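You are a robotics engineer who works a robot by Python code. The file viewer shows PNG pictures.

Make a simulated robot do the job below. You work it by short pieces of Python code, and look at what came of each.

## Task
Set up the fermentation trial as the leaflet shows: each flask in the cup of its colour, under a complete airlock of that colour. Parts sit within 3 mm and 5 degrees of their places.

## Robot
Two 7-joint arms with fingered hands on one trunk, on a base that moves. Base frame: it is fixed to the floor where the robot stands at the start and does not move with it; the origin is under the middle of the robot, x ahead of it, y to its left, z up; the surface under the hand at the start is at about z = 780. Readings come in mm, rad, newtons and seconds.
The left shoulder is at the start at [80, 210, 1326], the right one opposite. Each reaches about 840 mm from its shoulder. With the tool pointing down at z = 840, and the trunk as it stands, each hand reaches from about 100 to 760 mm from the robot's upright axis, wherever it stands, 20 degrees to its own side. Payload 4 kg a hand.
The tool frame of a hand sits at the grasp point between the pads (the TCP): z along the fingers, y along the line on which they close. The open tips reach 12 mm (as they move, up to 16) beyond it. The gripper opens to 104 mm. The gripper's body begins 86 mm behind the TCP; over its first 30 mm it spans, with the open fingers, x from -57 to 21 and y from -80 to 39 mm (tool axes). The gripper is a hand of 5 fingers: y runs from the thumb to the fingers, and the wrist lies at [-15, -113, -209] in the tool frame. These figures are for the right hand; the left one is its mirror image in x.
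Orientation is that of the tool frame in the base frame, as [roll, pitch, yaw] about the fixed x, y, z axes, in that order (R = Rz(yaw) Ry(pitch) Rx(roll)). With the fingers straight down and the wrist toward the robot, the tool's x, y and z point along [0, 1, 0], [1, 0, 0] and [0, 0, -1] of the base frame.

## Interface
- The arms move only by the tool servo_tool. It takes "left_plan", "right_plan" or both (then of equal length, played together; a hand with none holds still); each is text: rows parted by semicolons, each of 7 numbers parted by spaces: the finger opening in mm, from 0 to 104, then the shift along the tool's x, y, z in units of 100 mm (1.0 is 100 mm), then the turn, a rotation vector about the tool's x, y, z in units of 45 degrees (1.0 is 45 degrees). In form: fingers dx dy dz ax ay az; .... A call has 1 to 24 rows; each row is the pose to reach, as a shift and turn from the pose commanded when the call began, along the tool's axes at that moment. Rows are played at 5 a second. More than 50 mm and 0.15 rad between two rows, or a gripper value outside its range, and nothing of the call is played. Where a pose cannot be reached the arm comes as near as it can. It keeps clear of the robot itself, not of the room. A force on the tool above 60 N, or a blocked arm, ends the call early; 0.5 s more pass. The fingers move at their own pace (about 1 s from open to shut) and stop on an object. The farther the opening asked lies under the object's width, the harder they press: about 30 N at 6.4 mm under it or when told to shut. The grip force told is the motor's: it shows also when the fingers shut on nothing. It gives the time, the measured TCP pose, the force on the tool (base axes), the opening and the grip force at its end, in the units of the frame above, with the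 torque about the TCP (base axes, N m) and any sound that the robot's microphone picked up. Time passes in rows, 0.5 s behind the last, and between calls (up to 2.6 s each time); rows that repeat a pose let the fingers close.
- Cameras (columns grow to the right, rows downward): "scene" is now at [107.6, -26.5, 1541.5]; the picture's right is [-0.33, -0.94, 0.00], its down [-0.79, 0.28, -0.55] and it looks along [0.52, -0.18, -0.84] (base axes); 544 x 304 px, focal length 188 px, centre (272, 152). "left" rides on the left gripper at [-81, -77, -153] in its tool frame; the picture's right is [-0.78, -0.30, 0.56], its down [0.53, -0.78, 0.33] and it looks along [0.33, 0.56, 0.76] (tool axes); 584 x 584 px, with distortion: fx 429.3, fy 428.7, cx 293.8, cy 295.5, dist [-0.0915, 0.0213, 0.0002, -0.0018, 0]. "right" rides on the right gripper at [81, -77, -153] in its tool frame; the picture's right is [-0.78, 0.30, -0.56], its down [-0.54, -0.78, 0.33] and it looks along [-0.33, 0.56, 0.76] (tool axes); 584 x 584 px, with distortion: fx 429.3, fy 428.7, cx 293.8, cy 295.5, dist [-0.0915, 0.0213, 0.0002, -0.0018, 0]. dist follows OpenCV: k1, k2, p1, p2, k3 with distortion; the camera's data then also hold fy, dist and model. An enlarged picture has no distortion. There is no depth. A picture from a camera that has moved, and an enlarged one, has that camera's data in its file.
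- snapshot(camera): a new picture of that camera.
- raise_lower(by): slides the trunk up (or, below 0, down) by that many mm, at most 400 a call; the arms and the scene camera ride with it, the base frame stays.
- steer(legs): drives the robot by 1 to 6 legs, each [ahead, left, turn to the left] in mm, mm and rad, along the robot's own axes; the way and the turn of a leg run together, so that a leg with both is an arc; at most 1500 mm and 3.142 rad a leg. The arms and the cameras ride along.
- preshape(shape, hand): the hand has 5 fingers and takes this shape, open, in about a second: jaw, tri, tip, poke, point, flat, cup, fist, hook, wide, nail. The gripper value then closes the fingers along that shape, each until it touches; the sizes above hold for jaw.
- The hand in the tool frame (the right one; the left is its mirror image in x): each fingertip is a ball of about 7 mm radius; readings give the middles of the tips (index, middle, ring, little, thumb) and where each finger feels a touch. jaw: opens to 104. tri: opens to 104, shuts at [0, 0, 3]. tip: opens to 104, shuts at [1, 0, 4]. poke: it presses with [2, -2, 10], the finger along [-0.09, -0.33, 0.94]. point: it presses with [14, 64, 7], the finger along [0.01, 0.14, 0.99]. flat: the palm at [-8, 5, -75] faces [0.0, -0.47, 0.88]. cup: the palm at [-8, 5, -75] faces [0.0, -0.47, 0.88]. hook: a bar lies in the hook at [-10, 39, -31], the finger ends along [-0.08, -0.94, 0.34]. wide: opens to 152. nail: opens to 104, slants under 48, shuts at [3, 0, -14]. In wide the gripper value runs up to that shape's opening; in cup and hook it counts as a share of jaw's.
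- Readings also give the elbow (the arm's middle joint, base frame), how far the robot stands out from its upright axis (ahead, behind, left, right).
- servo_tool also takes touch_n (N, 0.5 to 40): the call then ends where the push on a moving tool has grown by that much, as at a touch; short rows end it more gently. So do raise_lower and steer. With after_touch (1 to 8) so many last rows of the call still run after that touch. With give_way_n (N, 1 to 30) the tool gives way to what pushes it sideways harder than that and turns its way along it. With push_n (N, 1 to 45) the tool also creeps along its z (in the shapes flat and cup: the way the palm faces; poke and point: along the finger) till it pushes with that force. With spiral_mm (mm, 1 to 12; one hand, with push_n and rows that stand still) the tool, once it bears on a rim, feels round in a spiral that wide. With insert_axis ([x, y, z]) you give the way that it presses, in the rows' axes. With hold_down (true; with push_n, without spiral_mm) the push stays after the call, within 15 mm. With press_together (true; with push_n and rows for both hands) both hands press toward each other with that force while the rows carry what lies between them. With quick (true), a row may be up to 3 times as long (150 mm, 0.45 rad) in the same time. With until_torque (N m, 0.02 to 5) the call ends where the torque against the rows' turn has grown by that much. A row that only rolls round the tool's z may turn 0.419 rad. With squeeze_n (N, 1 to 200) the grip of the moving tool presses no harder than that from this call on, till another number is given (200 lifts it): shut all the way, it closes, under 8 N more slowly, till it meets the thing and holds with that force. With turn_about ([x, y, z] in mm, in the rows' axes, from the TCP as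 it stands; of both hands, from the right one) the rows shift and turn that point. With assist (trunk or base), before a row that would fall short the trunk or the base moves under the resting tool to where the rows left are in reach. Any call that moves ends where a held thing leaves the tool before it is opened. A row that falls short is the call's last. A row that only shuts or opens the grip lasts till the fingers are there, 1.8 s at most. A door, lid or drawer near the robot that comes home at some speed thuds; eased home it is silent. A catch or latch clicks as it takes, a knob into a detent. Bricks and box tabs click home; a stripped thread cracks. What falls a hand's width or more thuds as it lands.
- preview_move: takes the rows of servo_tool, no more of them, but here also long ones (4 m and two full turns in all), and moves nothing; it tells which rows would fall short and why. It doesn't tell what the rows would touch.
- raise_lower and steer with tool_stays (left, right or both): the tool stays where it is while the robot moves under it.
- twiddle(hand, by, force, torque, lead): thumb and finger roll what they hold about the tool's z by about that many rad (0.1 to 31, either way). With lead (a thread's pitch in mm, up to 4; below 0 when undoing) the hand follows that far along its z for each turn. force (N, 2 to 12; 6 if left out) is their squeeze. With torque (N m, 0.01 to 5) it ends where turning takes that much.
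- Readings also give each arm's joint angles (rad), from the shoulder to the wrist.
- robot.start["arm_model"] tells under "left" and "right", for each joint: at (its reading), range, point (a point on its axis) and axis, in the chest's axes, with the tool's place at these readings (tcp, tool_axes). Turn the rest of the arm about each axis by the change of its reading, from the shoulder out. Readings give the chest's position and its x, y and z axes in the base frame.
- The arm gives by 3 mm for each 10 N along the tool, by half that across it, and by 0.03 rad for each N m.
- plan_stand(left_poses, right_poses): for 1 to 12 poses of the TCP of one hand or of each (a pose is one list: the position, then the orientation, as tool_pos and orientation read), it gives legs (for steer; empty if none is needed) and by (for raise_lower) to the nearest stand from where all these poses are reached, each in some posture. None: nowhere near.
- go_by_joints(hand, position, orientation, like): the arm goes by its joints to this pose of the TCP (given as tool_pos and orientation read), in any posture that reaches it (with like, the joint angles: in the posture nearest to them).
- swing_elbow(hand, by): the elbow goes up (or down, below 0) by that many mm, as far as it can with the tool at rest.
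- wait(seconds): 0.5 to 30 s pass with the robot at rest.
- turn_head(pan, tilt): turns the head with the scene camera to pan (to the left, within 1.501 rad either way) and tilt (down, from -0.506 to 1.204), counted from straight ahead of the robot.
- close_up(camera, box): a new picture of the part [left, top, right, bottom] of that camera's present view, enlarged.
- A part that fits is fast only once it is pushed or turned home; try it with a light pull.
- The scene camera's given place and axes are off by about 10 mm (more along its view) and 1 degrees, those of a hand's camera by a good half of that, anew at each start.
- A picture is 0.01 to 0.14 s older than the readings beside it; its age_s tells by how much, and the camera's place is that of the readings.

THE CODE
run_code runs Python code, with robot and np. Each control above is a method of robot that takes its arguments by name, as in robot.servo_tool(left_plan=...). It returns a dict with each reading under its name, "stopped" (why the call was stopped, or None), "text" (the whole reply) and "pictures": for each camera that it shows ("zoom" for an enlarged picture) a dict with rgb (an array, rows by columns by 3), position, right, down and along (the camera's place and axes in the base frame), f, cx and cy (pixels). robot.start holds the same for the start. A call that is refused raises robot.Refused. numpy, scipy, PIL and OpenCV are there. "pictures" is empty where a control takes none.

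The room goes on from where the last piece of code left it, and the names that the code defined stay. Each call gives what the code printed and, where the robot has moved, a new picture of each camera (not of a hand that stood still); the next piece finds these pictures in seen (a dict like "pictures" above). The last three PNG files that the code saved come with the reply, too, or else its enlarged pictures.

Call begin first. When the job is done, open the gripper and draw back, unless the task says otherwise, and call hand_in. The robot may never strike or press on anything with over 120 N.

Request:
begin()

```text
The code runs in /workdir/runs/start0.
t: 0.0
left_tool_pos: [503.5, 150.2, 1033.3]
left_orientation: [-3.14, 0.0, 1.57]
left_contact_force: [-0.3, -0.6, -0.8]
left_wrist_torque: [-0.01, -0.02, -0.04]
left_opening: 103.6
left_gripper_force: 0.1
left_shape: jaw
left_fingertips: [[-6.3, 58.0, 3.0], [11.4, 58.4, 4.5], [27.1, 60.2, 0.4], [43.6, 57.3, -19.2], [-0.7, -59.0, 1.9]]
left_joint angles: [-0.077, 0.372, -0.08, 1.881, -0.068, -1.611, 0.136]
left_elbow: [171.4, 205.2, 1037.3]
right_tool_pos: [405.3, -222.0, 1095.4]
right_orientation: [-3.138, 0.001, 1.571]
right_contact_force: [0.4, -0.2, 0.4]
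right_wrist_torque: [-0.02, 0.0, -0.03]
right_opening: 103.9
right_gripper_force: 0.1
right_shape: jaw
right_fingertips: [[6.1, 57.8, 3.2], [-11.2, 59.1, 3.8], [-28.6, 58.6, -0.2], [-42.6, 56.4, -19.7], [0.2, -58.8, 1.8]]
right_joint angles: [0.265, 0.339, -0.152, 2.288, 0.124, -1.974, -0.019]
right_elbow: [154.7, -230.7, 1034.0]
trunk travel left (down, up): [-701.0, 139.0]
robot x, y, heading: [-0.7, 1.0, 0.004]
stands out: [579.0, 270.0, 279.0, 290.0]
chest position: [2.5, -0.6, 1325.5]
chest axes: [[1.0, 0.0, -0.0021], [0.0, 1.0, 0.0002], [0.0021, -0.0002, 1.0]]
head pan, tilt: [-0.339, 0.986]
at 0 s; pictures: scene, right, left
```

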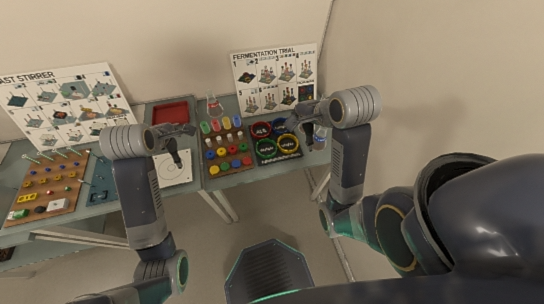

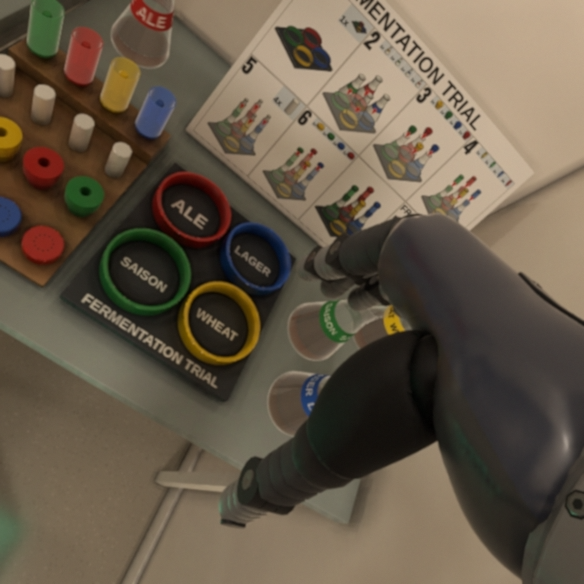

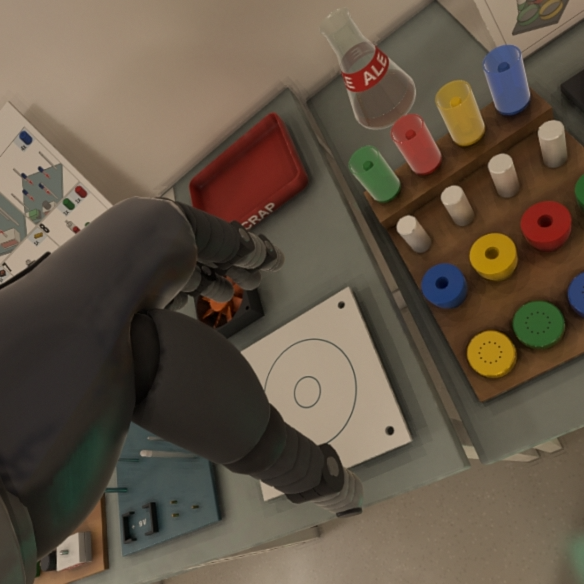

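```python
import numpy as np, cv2
from PIL import Image
print(robot.start.keys())
print(robot.start["arm_model"])
for k,p in robot.start["pictures"].items():
    print(k,{a:(b if a!='rgb' else b.shape) for a,b in p.items()})
r=robot.close_up(camera="scene",box=[220,35,330,125])
print(r["text"])
r=robot.close_up(camera="right",box=[180,0,540,260])
r=robot.close_up(camera="scene",box=[185,85,340,195])
```

```text
dict_keys(['stopped', 'text', 't', 'left_tool_pos', 'left_orientation', 'left_contact_force', 'left_wrist_torque', 'left_opening', 'left_gripper_force', 'left_shape', 'left_fingertips', 'left_joint angles', 'left_elbow', 'right_tool_pos', 'right_orientation', 'right_contact_force', 'right_wrist_torque', 'right_opening', 'right_gripper_force', 'right_shape', 'right_fingertips', 'right_joint angles', 'right_elbow', 'trunk travel left (down, up)', 'robot x, y, heading', 'stands out', 'chest position', 'chest axes', 'head pan, tilt', 'pictures', 'arm_model'])
{'left': {'at': [-0.07732, 0.37176, -0.08029, 1.88094, -0.06807, -1.61181, 0.13648], 'range': [[-1.8675, 1.8675], [-1.15192, 2.16421], [-2.56563, 2.56563], [0.03491, 2.56563], [-2.86234, 2.86234], [-2.00713, 2.00713], [-3.00197, 3.00197]], 'point': [[77.1, 210.3, 70.2], [77.2, 210.3, 0.2], [110.0, 207.7, -83.6], [168.1, 204.8, -286.3], [228.9, 193.3, -210.3], [384.7, 165.6, -81.6], [427.0, 165.6, -137.3]], 'axis': [[-0.0021, 0.0002, 1.0], [-0.0772, -0.997, 0.0], [-0.3642, 0.0282, 0.9309], [-0.1514, -0.988, -0.0292], [-0.7639, 0.1357, -0.6309], [-0.1084, -0.9907, -0.0819], [-0.6043, 0.0002, 0.7968]], 'slides': [False, False, False, False, False, False, False], 'tcp': [498.9, 150.5, -290.4], 'tool_axes': [[0.0, 1.0, -0.0002], [1.0, 0.0, 0.0031], [0.0031, -0.0002, -1.0]]}, 'right': {'at': [0.26599, 0.33824, -0.15184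, 2.2883, 0.12374, -1.97414, -0.01972], 'range': [[-1.8675, 1.8675], [-1.15192, 2.16421], [-2.56563, 2.56563], [0.03491, 2.56563], [-2.86234, 2.86234], [-2.00713, 2.00713], [-3.00197, 3.00197]], 'point': [[77.1, -209.7, 70.3], [77.2, -209.7, 0.3], [106.2, -217.6, -84.5], [155.1, -234.0, -289.1], [185.5, -233.0, -195.9], [286.6, -236.5, -18.7], [328.9, -236.5, -74.5]], 'axis': [[0.0021, -0.0002, -1.0], [-0.2628, -0.9648, -0.0004], [0.3221, -0.0874, -0.9427], [-0.1223, -0.9912, 0.0501], [0.4955, -0.0172, 0.8684], [-0.0152, -0.9998, -0.0111], [0.6043, -0.0003, -0.7967]], 'slides': [False, False, False, False, False, False, False], 'tcp': [400.7, -221.6, -227.6], 'tool_axes': [[-0.0005, 1.0, -0.0008], [1.0, 0.0005, 0.0031], [0.0031, -0.0008, -1.0]]}}
scene {'position': array([ 107.6,  -26.5, 1541.5]), 'right': array([-3.324e-01, -9.432e-01,  5.000e-04]), 'down': array([-0.7879,  0.2774, -0.5498]), 'along': array([ 0.5184, -0.1831, -0.8353]), 'f': 187.8, 'cx': 272.0, 'cy': 152.0, 'age_s': 0.027, 'rgb': (304, 544, 3)}
right {'position': array([ 328.4, -141.9, 1250.1]), 'right': array([ 0.2975, -0.7756,  0.5568]), 'down': array([-0.7765, -0.5359, -0.3315]), 'along': array([ 0.5556, -0.3337, -0.7616]), 'f': 429.3, 'cx': 293.8, 'cy': 295.5, 'fy': 428.7, 'dist': array([-0.0915,  0.0213,  0.0002, -0.0018,  0.    ]), 'model': 'radial', 'age_s': 0.015, 'rgb': (584, 584, 3)}
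left {'position': array([ 427.7,   68.2, 1185.8]), 'right': array([-0.2978, -0.7754, -0.5568]), 'down': array([-0.7772,  0.5356, -0.3304]), 'along': array([ 0.5545,  0.3343, -0.7621]), 'f': 429.3, 'cx': 293.8, 'cy': 295.5, 'fy': 428.7, 'dist': array([-0.0915,  0.0213,  0.0002, -0.0018,  0.    ]), 'model': 'radial', 'age_s': 0.035, 'rgb': (584, 584, 3)}
3.38 times; it has an f, cx and cy of its own
at 0 s; pictures: 002_zoom.png, 003_zoom.png, 004_zoom.png
```

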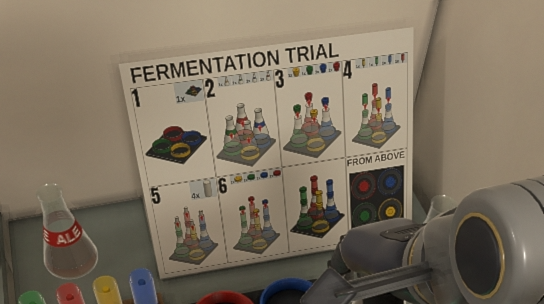

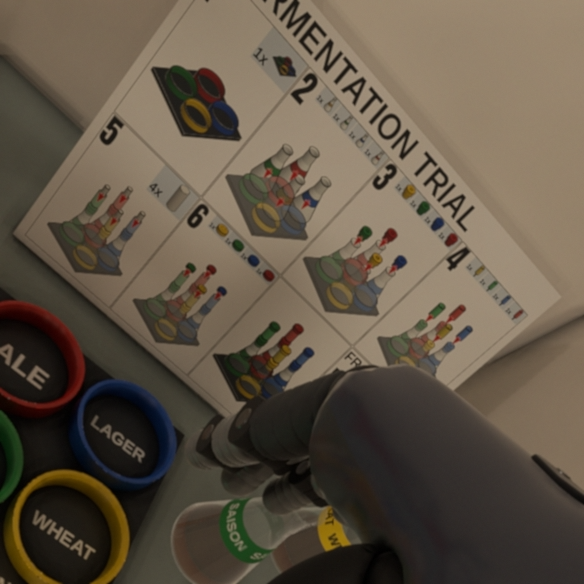

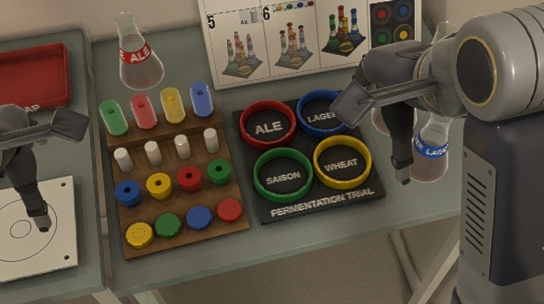

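```python
r=robot.close_up(camera="right",box=[315,15,425,135])
r=robot.close_up(camera="right",box=[370,70,490,190])
r=robot.close_up(camera="right",box=[415,125,535,245])
```

```text
at 0 s; pictures: 005_zoom.png, 006_zoom.png, 007_zoom.png
```

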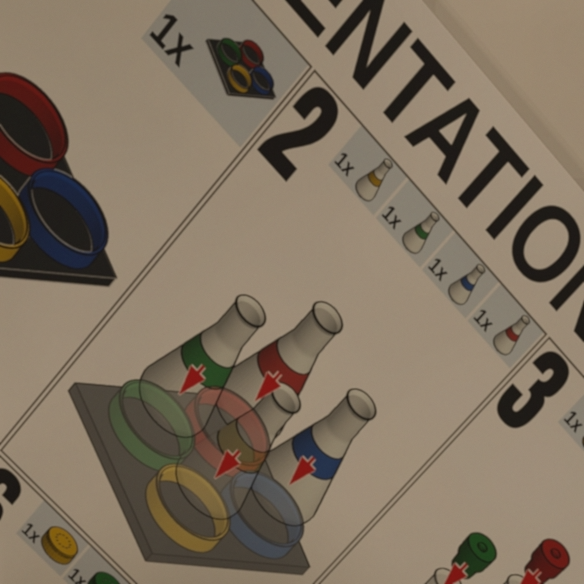

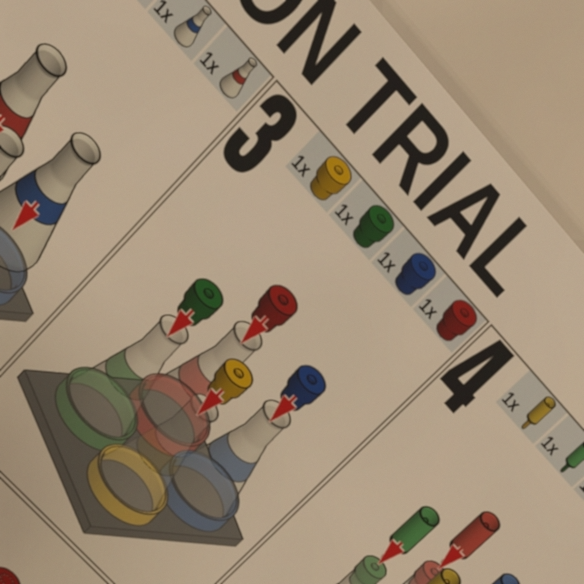

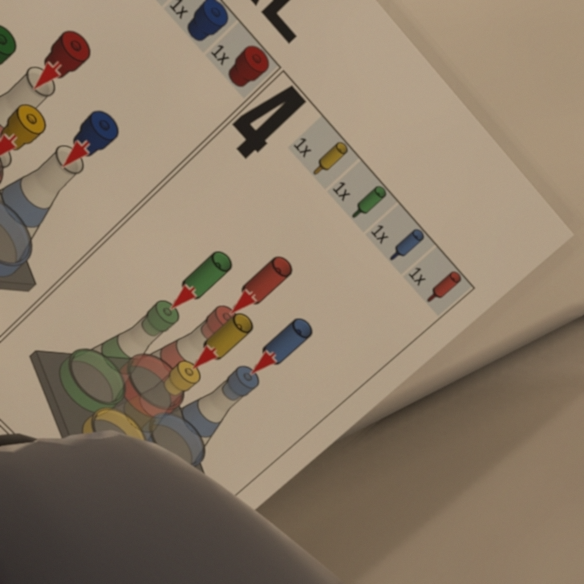

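```python
r=robot.close_up(camera="right",box=[195,55,315,175])
r=robot.close_up(camera="right",box=[255,105,395,245])
r=robot.close_up(camera="left",box=[330,30,584,400])
```

```text
at 0 s; pictures: 008_zoom.png, 009_zoom.png, 010_zoom.png
```

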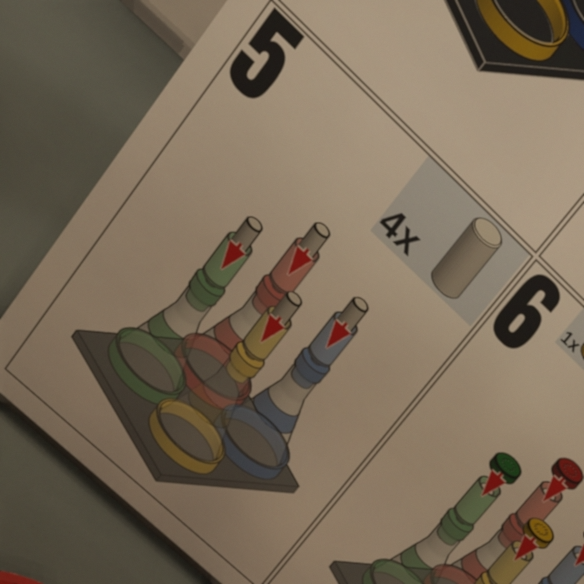

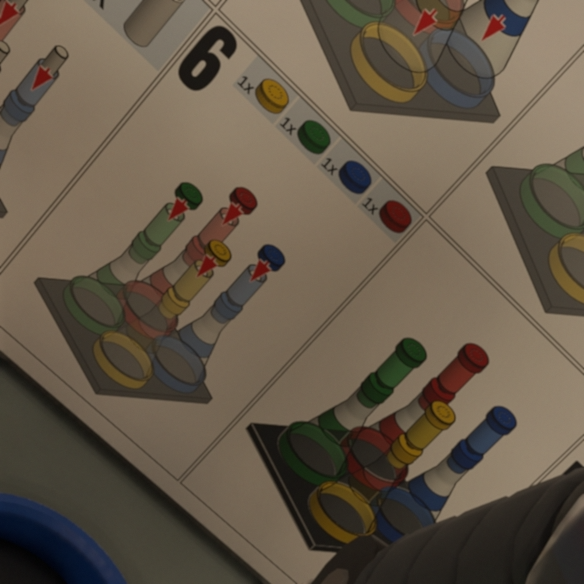

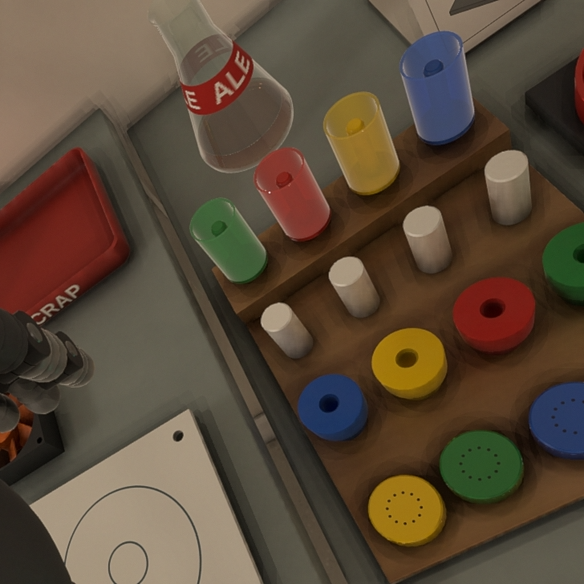

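```python
import os, pickle
from scipy.spatial.transform import Rotation as Rot
from scipy.optimize import least_squares
def K_of(p):
    return np.array([[p['f'],0,p['cx']],[0,p.get('fy',p['f']),p['cy']],[0,0,1.]])
def Rc_of(p):
    M=np.stack([p['right'],p['down'],p['along']],1).astype(float)
    U,S,Vt=np.linalg.svd(M); return U@Vt
def ray(p,uv):
    d=p.get('dist',None)
    pts=np.array(uv,float).reshape(-1,1,2)
    n=cv2.undistortPoints(pts,K_of(p),None if d is None else np.array(d,float)).reshape(-1,2)
    v=np.c_[n,np.ones(len(n))]@Rc_of(p).T
    v/=np.linalg.norm(v,axis=1,keepdims=True)
    return v if np.ndim(uv)>1 else v[0]
def proj(p,X):
    X=np.array(X,float); one=X.ndim==1
    c=(X.reshape(-1,3)-p['position'])@Rc_of(p)
    d=p.get('dist',None)
    uv,_=cv2.projectPoints(c,np.zeros(3),np.zeros(3),K_of(p),None if d is None else np.array(d,float))
    uv=uv.reshape(-1,2)
    return uv[0] if one else uv
def onz(p,uv,z):
    v=ray(p,uv); 
    if v.ndim==1: return p['position']+v*(z-p['position'][2])/v[2]
    return p['position']+v*((z-p['position'][2])/v[:,2])[:,None]
def tri(obs):
    A=np.zeros((3,3));b=np.zeros(3)
    for p,uv in obs:
        v=ray(p,uv);M=np.eye(3)-np.outer(v,v);A+=M;b+=M@p['position']
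    X=np.linalg.solve(A,b)
    return X,[np.round(np.linalg.norm(np.cross(X-p['position'],ray(p,uv))),1) for p,uv in obs]
np.set_printoptions(precision=2,suppress=True,linewidth=150)
P0=robot.start['pictures']
R,L,S=P0['right'],P0['left'],P0['scene']
for n,a,b in [('red bung',(43,161),(545,220)),('yellow bung',(2,134),(492,254)),('float4',(121,150),(553,129)),('float3',(82,120),(501,162)),('blue body',(161,95),(503,57)),('yellow body',(124,66),(455,91)),('red body',(87,37),(410,125))]:
    print(n,tri([(R,a),(L,b)]))
for n,uv,z in [('red cup',(191,207),805),('blue cup',(256,256),805),('green cup',(144,268),805),('yellow cup',(219,322),805),('green fl',(318,330),785),('blue fl',(297,402),785),('ale',(142,38),785),('tablecorner',(349,523),780)]:
    print(n,onz(R,uv,z))
```

```text
red bung (array([599.45, -10.67, 830.25]), [np.float64(4.1), np.float64(4.1)])
yellow bung (array([603.77,  37.99, 821.89]), [np.float64(3.6), np.float64(3.6)])
float4 (array([661.31, -62.01, 842.39]), [np.float64(4.4), np.float64(4.4)])
float3 (array([661.46, -12.48, 845.61]), [np.float64(4.3), np.float64(4.3)])
blue body (array([721.95, -62.42, 887.36]), [np.float64(3.4), np.float64(3.4)])
yellow body (array([720.49, -15.03, 890.22]), [np.float64(3.7), np.float64(3.7)])
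red body (array([721.77,  31.41, 889.52]), [np.float64(3.1), np.float64(3.1)])
red cup [ 675.79 -160.75  805.  ]
blue cup [ 671.28 -265.1   805.  ]
green cup [ 566.6  -154.14  805.  ]
yellow cup [ 558.94 -259.07  805.  ]
green fl [ 641.65 -400.39  785.  ]
blue fl [ 529.8  -403.99  785.  ]
ale [900.17  34.28 785.  ]
tablecorner [ 421.28 -536.42  780.  ]
at 0 s; pictures: none, as the robot has not moved
```

```python
import time
ST={'r':robot.start}
LOG=[]
def upd(r):
    if 'right_tool_pos' in r: ST['r']=r
    return r
def pose(h,r=None):
    r=r or ST['r']
    return np.array(r[h+'_tool_pos'],float), Rot.from_euler('xyz',r[h+'_orientation']).as_matrix()
def show(h,r=None):
    r=r or ST['r']
    print(h,'t',r['t'],'pos',r[h+'_tool_pos'],'ori',r[h+'_orientation'],'F',r[h+'_contact_force'],'T',r[h+'_wrist_torque'],'open',r[h+'_opening'],'gf',r[h+'_gripper_force'],'stopped',r['stopped'])
def Rdown(yaw_deg=0,tilt_deg=0):
    # yaw about base z; tilt>0: fingers swing forward (away from wrist side)
    R0=np.array([[0,1,0],[1,0,0],[0,0,-1.]]).T
    return Rot.from_euler('z',yaw_deg,degrees=True).as_matrix()@Rot.from_euler('y',-tilt_deg,degrees=True).as_matrix()@R0
GR={'left':104,'right':104}
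def rows_to(h,p1,R1,op=None,step=40,astep=0.13,n=None,extra=0):
    p0,R0=pose(h)
    d=R0.T@(np.array(p1,float)-p0); rv=Rot.from_matrix(R0.T@R1).as_rotvec() if R1 is not None else np.zeros(3)
    if n is None: n=max(1,int(np.ceil(max(np.linalg.norm(d)/step,np.linalg.norm(rv)/astep))))
    op=GR[h] if op is None else op
    rows=[[op,*(d*k/n/100),*(rv*k/n/(np.pi/4))] for k in range(1,n+1)]
    rows+= [rows[-1]]*extra
    return rows
def txt(rows): return '; '.join(' '.join('%.5f'%v for v in r) for r in rows)
def servo(h,rows,**kw):
    r=upd(robot.servo_tool(**{h+'_plan':txt(rows)},**kw)); GR[h]=rows[-1][0]; return r
def move(h,p1,R1=None,op=None,step=40,astep=0.13,extra=0,quiet=False,**kw):
    for it in range(4):
        rows=rows_to(h,p1,R1,op,step,astep,extra=extra)
        if len(rows)<=24: break
        r=servo(h,rows[:24],**kw)
        if r['stopped']: show(h); return r
    r=servo(h,rows,**kw)
    if not quiet or r['stopped']: show(h)
    return r
for s in ['tri','tip','nail','jaw']:
    r=upd(robot.preshape(shape=s,hand='right')); print(s,r['right_opening'],r['right_fingertips'])
print(r['text'])
```

```text
tri 101.9 [[9.2, 58.1, 3.3], [-9.6, 59.4, 3.6], [-25.6, -8.5, -50.2], [-36.2, -9.5, -56.8], [0.2, -58.8, 1.8]]
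tip 101.8 [[0.4, 56.8, 2.9], [-9.3, -4.1, -42.2], [-24.3, -6.9, -55.3], [-36.0, -8.3, -61.7], [0.2, -58.8, 1.8]]
nail 101.8 [[0.4, 56.8, 2.9], [-8.7, -4.1, -47.2], [-24.3, -6.9, -55.3], [-36.0, -8.3, -61.7], [0.0, -59.9, 2.2]]
jaw 101.7 [[5.2, 56.2, 4.1], [-10.9, 55.9, 4.0], [-28.7, 51.0, 2.5], [-43.1, 48.2, -14.9], [0.0, -59.9, 2.2]]
t: 3.6
left_tool_pos: [503.7, 150.3, 1033.7]
left_orientation: [-3.14, 0.0, 1.57]
left_contact_force: [-0.4, 0.3, 0.6]
left_wrist_torque: [-0.02, 0.0, 0.01]
left_opening: 103.6
left_gripper_force: 0.1
left_shape: jaw
left_fingertips: [[-6.3, 58.0, 3.0], [11.4, 58.4, 4.5], [27.1, 60.2, 0.4], [43.6, 57.3, -19.2], [-0.7, -59.0, 1.9]]
left_joint angles: [-0.077, 0.374, -0.08, 1.88, -0.068, -1.614, 0.136]
left_elbow: [173.1, 205.8, 1039.8]
right_tool_pos: [405.5, -221.8, 1095.8]
right_orientation: [-3.138, 0.001, 1.571]
right_contact_force: [0.4, -0.1, -0.3]
right_wrist_torque: [0.0, 0.02, -0.02]
right_opening: 101.7
right_gripper_force: 0.0
right_shape: jaw
right_fingertips: [[5.2, 56.2, 4.1], [-10.9, 55.9, 4.0], [-28.7, 51.0, 2.5], [-43.1, 48.2, -14.9], [0.0, -59.9, 2.2]]
right_joint angles: [0.265, 0.342, -0.152, 2.286, 0.124, -1.977, -0.019]
right_elbow: [162.4, -234.9, 1035.1]
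trunk travel left (down, up): [-701.0, 139.0]
robot x, y, heading: [-0.7, 1.0, 0.004]
stands out: [580.0, 270.0, 279.0, 290.0]
chest position: [2.5, -0.6, 1325.5]
chest axes: [[1.0, 0.0, -0.0021], [0.0, 1.0, 0.0002], [0.0021, -0.0002, 1.0]]
head pan, tilt: [-0.339, 0.986]
at 4 s; pictures: scene
```

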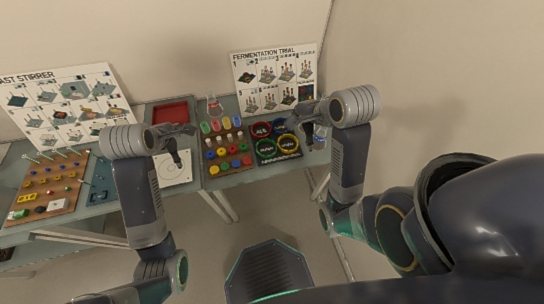

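```python
print('leaf BL',onz(R,(187,131),780), onz(S,(240,118),780))
print('leaf TR',tri([(R,(535,178)),(S,(318,42))]))
print('ale top',tri([(L,(336,20)),(S,(210.5,92))]))
print('ale base',tri([(L,(385,101)),(S,(214.5,110)),(R,(141,42))]))
for uv in [(202,190),(333,160),(199,98),(325,82)]: print(onz(S,uv,780))
print(robot.preview_move(right_plan=txt(rows_to('right',[480,-300,1060],Rdown(0),n=1)))['text'])
```

```text
leaf BL [805.1  -98.15 780.  ] [ 850.3  -101.66  780.  ]
leaf TR (array([1119.1 , -672.62,  964.89]), [np.float64(2.6), np.float64(2.6)])
ale top (array([1043.09,   10.19,  835.75]), [np.float64(4.0), np.float64(4.0)])
ale base (array([890.4 ,  22.75, 804.94]), [np.float64(12.3), np.float64(27.5), np.float64(15.4)])
[495.99 154.12 780.  ]
[ 441.87 -450.15  780.  ]
[1090.28   90.11  780.  ]
[ 975.47 -694.29  780.  ]
every row is in reach
right fingertips at the last pose, as now bent (base frame): [[535.0, -295.0, 1057.0], [535.0, -311.0, 1057.0], [530.0, -328.0, 1059.0], [527.0, -343.0, 1076.0], [419.0, -300.0, 1059.0]]
at 4 s; pictures: scene
```

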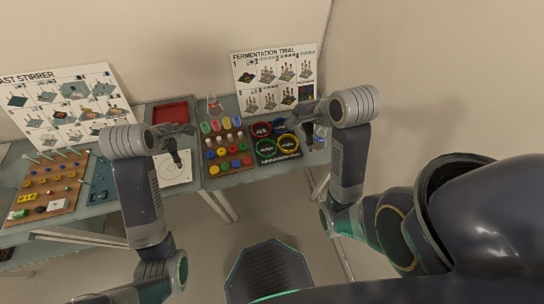

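```python
SH=[]
def snap(h,tag=''):
    r=robot.snapshot(camera=h); p=dict(r['pictures'][h]); p['h']=h; p['tag']=tag
    if h!='scene':
        if h+'_tool_pos' in r: upd(r)
        p['tp'],p['tR']=pose(h)
    SH.append(p); return p
def save(name,*imgs,scale=1):
    ims=[(i['rgb'] if isinstance(i,dict) else i) for i in imgs]
    H=max(i.shape[0] for i in ims)
    im=np.concatenate([np.pad(i,((0,H-i.shape[0]),(0,0),(0,0))) for i in ims],1)
    if scale!=1: im=cv2.resize(im,None,fx=scale,fy=scale,interpolation=cv2.INTER_CUBIC)
    Image.fromarray(np.ascontiguousarray(im).astype(np.uint8)).save(name+'.png')
move('left',[430,330,1100],Rdown(0))
upd(robot.preshape(shape='tip',hand='right'))
move('right',[470,-330,1050],Rdown(0),extra=2)
r=robot.snapshot(camera='right'); print(r.keys())
a=snap('right')
move('right',[500,-300,1020],Rdown(30),extra=2); b=snap('right')
move('right',[520,-130,1020],Rdown(30),extra=2); c=snap('right')
save('s1',a,b,c)
```

```text
left t 5.8 pos [428.7, 331.3, 1098.1] ori [-3.14, 0.0, 1.57] F [-0.1, -0.3, 0.2] T [-0.02, -0.01, -0.01] open 103.8 gf 0.1 stopped None
right t 8.8 pos [471.4, -330.9, 1050.8] ori [3.138, 0.001, 1.573] F [-0.3, 0.1, 0.3] T [0.01, 0.01, 0.0] open 104.1 gf 0.0 stopped None
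dict_keys(['stopped', 'text', 'taken', 'pictures'])
right t 10.5 pos [496.7, -298.6, 1020.6] ori [3.141, 0.002, 2.091] F [-0.4, 0.0, -0.2] T [0.04, -0.01, 0.01] open 104.1 gf 0.1 stopped None
right t 12.2 pos [521.7, -129.9, 1021.1] ori [3.141, 0.002, 2.09] F [0.7, 0.1, 0.0] T [0.01, 0.01, 0.0] open 104.1 gf 0.1 stopped None
at 12 s; pictures: scene, right, left, s1.png
```

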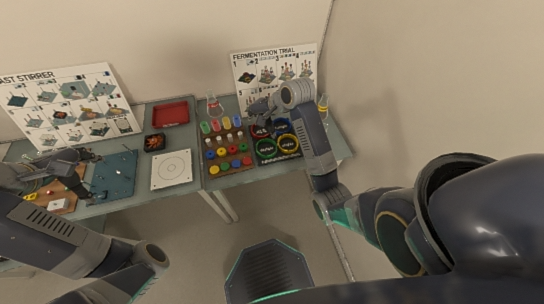

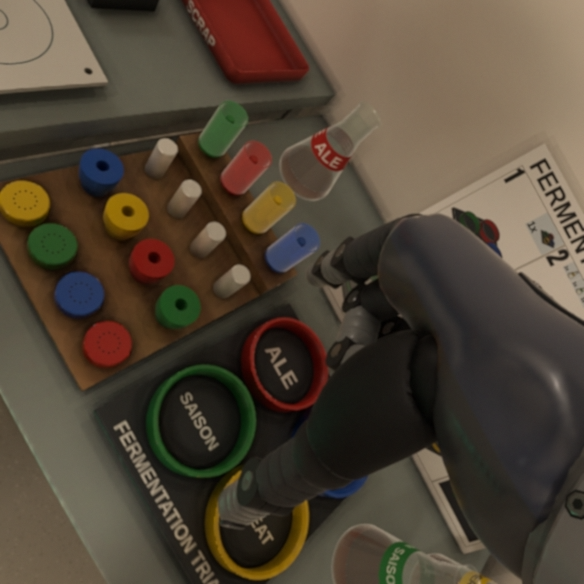

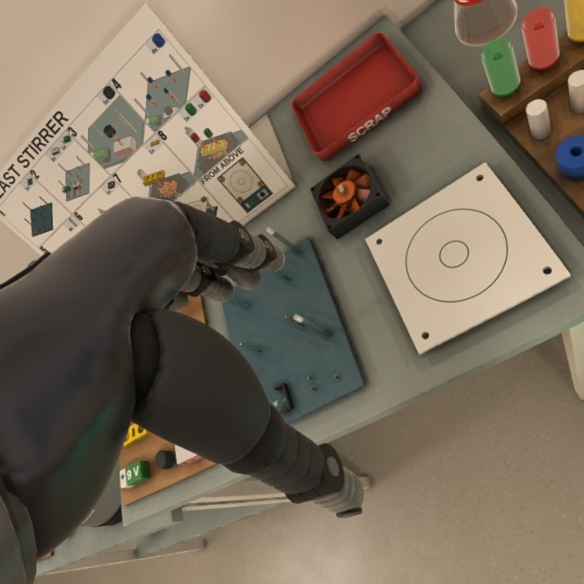

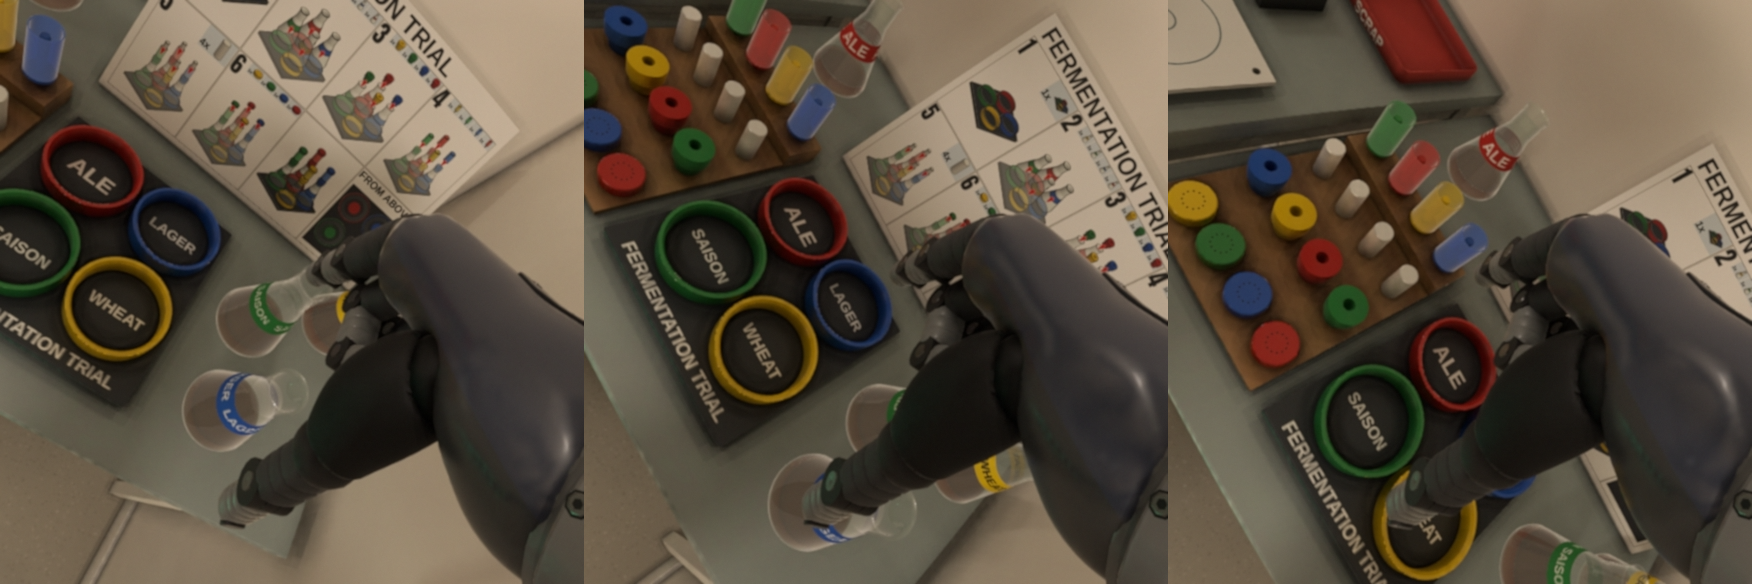

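```python
s=snap('scene')
for uv in [(235,220),(214,195),(305,178),(312,200)]: print(uv,onz(s,uv,0))
for uv in [(205,191),(260,180),(350,154),(100,212)]: print('edge',onz(s,uv,780))
print('ale',tri([(SH[2],(309,168)),(SH[1],(258,72)),(R,(141,42))]))
print('ale top',tri([(SH[2],(366,117)),(L,(336,20))]))
r=robot.close_up(camera='scene',box=[150,140,380,304])
print(ST['r']['text'])
```

```text
(235, 220) [552.37 127.13   0.  ]
(214, 195) [813.94 248.68   0.  ]
(305, 178) [ 700.99 -551.66    0.  ]
(312, 200) [ 496.44 -521.21    0.  ]
edge [487.15 142.81 780.  ]
edge [458.06 -93.98 780.  ]
edge [ 444.44 -544.22  780.  ]
edge [537.51 552.7  780.  ]
ale (array([896.26,  35.54, 781.37]), [np.float64(3.0), np.float64(0.6), np.float64(3.2)])
ale top (array([860.34,  25.06, 929.42]), [np.float64(7.0), np.float64(7.0)])
t: 12.2
left_tool_pos: [428.7, 331.0, 1098.2]
left_orientation: [-3.14, 0.0, 1.57]
left_contact_force: [-0.2, -0.2, -0.6]
left_mean force: [-0.14, 0.39, -0.15]
left_wrist_torque: [0.03, -0.01, 0.0]
left_opening: 103.8
left_gripper_force: 0.1
left_shape: jaw
left_fingertips: [[-6.3, 58.0, 3.0], [11.4, 58.4, 4.5], [27.1, 60.2, 0.4], [43.6, 57.3, -19.2], [-0.7, -59.0, 1.9]]
left_joint angles: [0.363, 0.478, 0.195, 2.075, 0.258, -1.97, -0.391]
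left_elbow: [193.3, 248.0, 1051.0]
right_tool_pos: [521.7, -129.9, 1021.1]
right_orientation: [3.141, 0.002, 2.09]
right_contact_force: [0.7, 0.1, 0.0]
right_mean force: [-0.06, -0.14, 0.15]
right_wrist_torque: [0.01, 0.01, 0.0]
right_opening: 104.1
right_gripper_force: 0.1
right_shape: tip
right_fingertips: [[0.2, 57.9, 2.7], [-9.2, -4.7, -47.1], [-24.9, -7.2, -54.7], [-37.4, -7.6, -62.7], [-0.2, -60.8, 2.0]]
right_joint angles: [0.133, 0.454, -0.211, 1.721, 0.347, -1.555, -0.33]
right_elbow: [193.9, -229.6, 1048.7]
right joints allow a turn about the tool's z of: [3.491, -2.967]
trunk travel left (down, up): [-701.0, 139.0]
robot x, y, heading: [-0.7, 1.0, 0.004]
stands out: [584.0, 270.0, 394.0, 282.0]
chest position: [3.4, -0.4, 1325.3]
chest axes: [[1.0, 0.0, -0.0022], [0.0, 1.0, -0.0001], [0.0022, 0.0001, 1.0]]
head pan, tilt: [-0.339, 0.986]
at 12 s; pictures: 029_zoom.png
```

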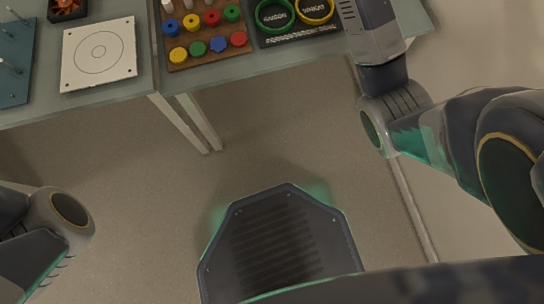

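```python
r=upd(robot.steer(legs=[[130,0,0]])); show('right'); print(r['robot x, y, heading'],r['chest position'])
r=upd(robot.raise_lower(by=40)); show('right'); show('left'); print(r['robot x, y, heading'],r['chest position'])
r=upd(robot.turn_head(pan=-0.3,tilt=1.0))
```

```text
right t 14.2 pos [650.7, -129.3, 1021.7] ori [3.141, 0.002, 2.09] F [0.1, 0.4, 0.6] T [-0.01, 0.0, -0.01] open 104.1 gf 0.1 stopped None
[130.5, -0.4, -0.002] [132.8, -0.0, 1324.1]
right t 15.3 pos [651.7, -130.4, 1060.7] ori [-3.14, -0.002, 2.088] F [-0.9, -0.3, -0.6] T [0.01, -0.02, -0.01] open 104.1 gf 0.1 stopped None
left t 15.3 pos [559.3, 330.4, 1137.3] ori [-3.138, 0.0, 1.568] F [0.2, -0.2, 0.2] T [0.02, 0.0, 0.0] open 103.8 gf 0.1 stopped None
[130.3, -0.4, -0.002] [132.6, -0.5, 1365.1]
at 16 s; pictures: scene, right, left
```

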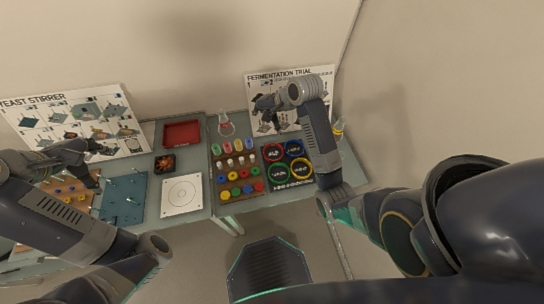

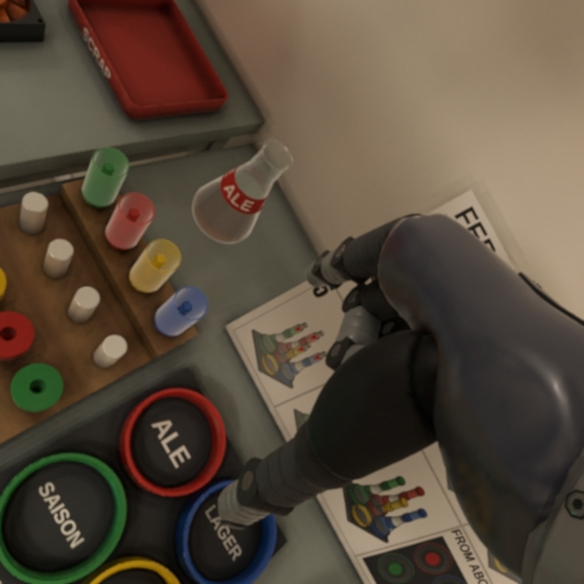

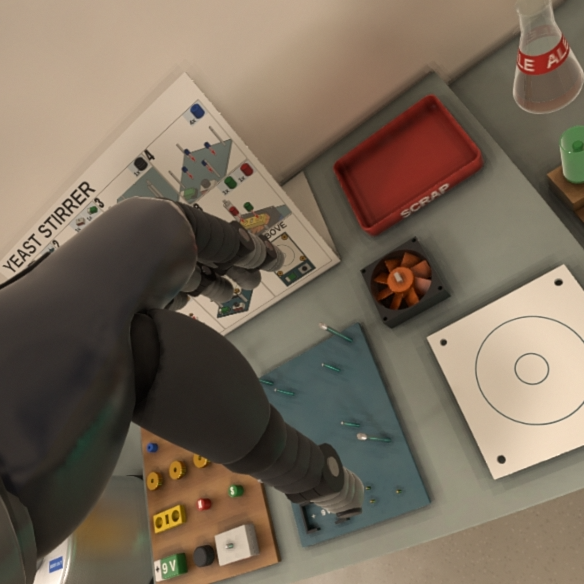

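```python
CMD={h:pose(h) for h in ('left','right')}
def rows_to(h,p1,R1,op=None,step=40,astep=0.13,n=None,extra=0):
    p0,R0=CMD[h]
    d=R0.T@(np.array(p1,float)-p0); rv=Rot.from_matrix(R0.T@R1).as_rotvec() if R1 is not None else np.zeros(3)
    if n is None: n=max(1,int(np.ceil(max(np.linalg.norm(d)/step,np.linalg.norm(rv)/astep))))
    op=GR[h] if op is None else op
    rows=[[op,*(d*k/n/100),*(rv*k/n/(np.pi/4))] for k in range(1,n+1)]
    rows+= [rows[-1]]*extra
    return rows
def servo(h,rows,**kw):
    r=upd(robot.servo_tool(**{h+'_plan':txt(rows)},**kw)); GR[h]=rows[-1][0]
    p0,R0=CMD[h]; l=np.array(rows[-1])
    p1=p0+R0@l[1:4]*100; R1=R0@Rot.from_rotvec(l[4:7]*np.pi/4).as_matrix()
    pm,Rm=pose(h)
    if r['stopped'] or 'push_n' in kw or 'give_way_n' in kw or np.linalg.norm(pm-p1)>8:
        if not r['stopped'] and not ('push_n' in kw or 'give_way_n' in kw): print('!! far from command',pm-p1, r['text'][:300])
        CMD[h]=(pm,Rm)
    else: CMD[h]=(p1,R1)
    return r
def err(h):
    pm,Rm=pose(h); p,R_=CMD[h]
    return pm-p, np.degrees(Rot.from_matrix(Rm@R_.T).as_rotvec())
def Rh(yaw=0,tilt=0,roll=0):
    R0=np.array([[0,1,0],[1,0,0],[0,0,-1.]]).T
    return Rot.from_euler('z',yaw,degrees=True).as_matrix()@Rot.from_euler('x',roll,degrees=True).as_matrix()@Rot.from_euler('y',-tilt,degrees=True).as_matrix()@R0
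SH=[]
views=[([560,-130,1020],(30,0,0)),([540,-160,980],(10,0,0)),([560,-230,1000],(50,0,0)),([560,-330,1010],(25,-10,0)),([560,-330,1020],(0,0,0)),([520,-260,1020],(-15,10,0)),([560,-200,1030],(20,20,0)),([580,-220,1000],(20,-10,20)),([540,-220,1000],(20,0,-15))]
for p,a in views:
    move('right',p,Rh(*a),extra=2,quiet=True); print(err('right')); snap('right','cal')
save('s1',*SH[0:3]);save('s2',*SH[3:6]);save('s3',*SH[6:9])
```

```text
(array([ 1.2, -1.1, -0.3]), array([ 0.1 , -0.05,  0.21]))
(array([ 0.4, -0.2,  0.4]), array([ 0.12, -0.01,  0.15]))
(array([-1.4, -1.1,  0.8]), array([-0.06, -0.02,  0.43]))
(array([ 0. , -3.1, -1.2]), array([ 0.13,  0.26, -0.06]))
(array([ 0.7, -1.4, -2.4]), array([ 0.  , -0.03,  0.13]))
(array([ 0.9,  0.9, -0.6]), array([-0.18,  0.22,  0.11]))
(array([ 0.3, -1.4,  0. ]), array([-0.13, -0.14,  0.01]))
(array([ 1.7, -0.3,  0. ]), array([0.01, 0.12, 0.16]))
(array([-0.6,  0.2, -1.1]), array([-0.05,  0.43, -0.1 ]))
at 30 s; pictures: scene, right, s1.png, s2.png, s3.png
```

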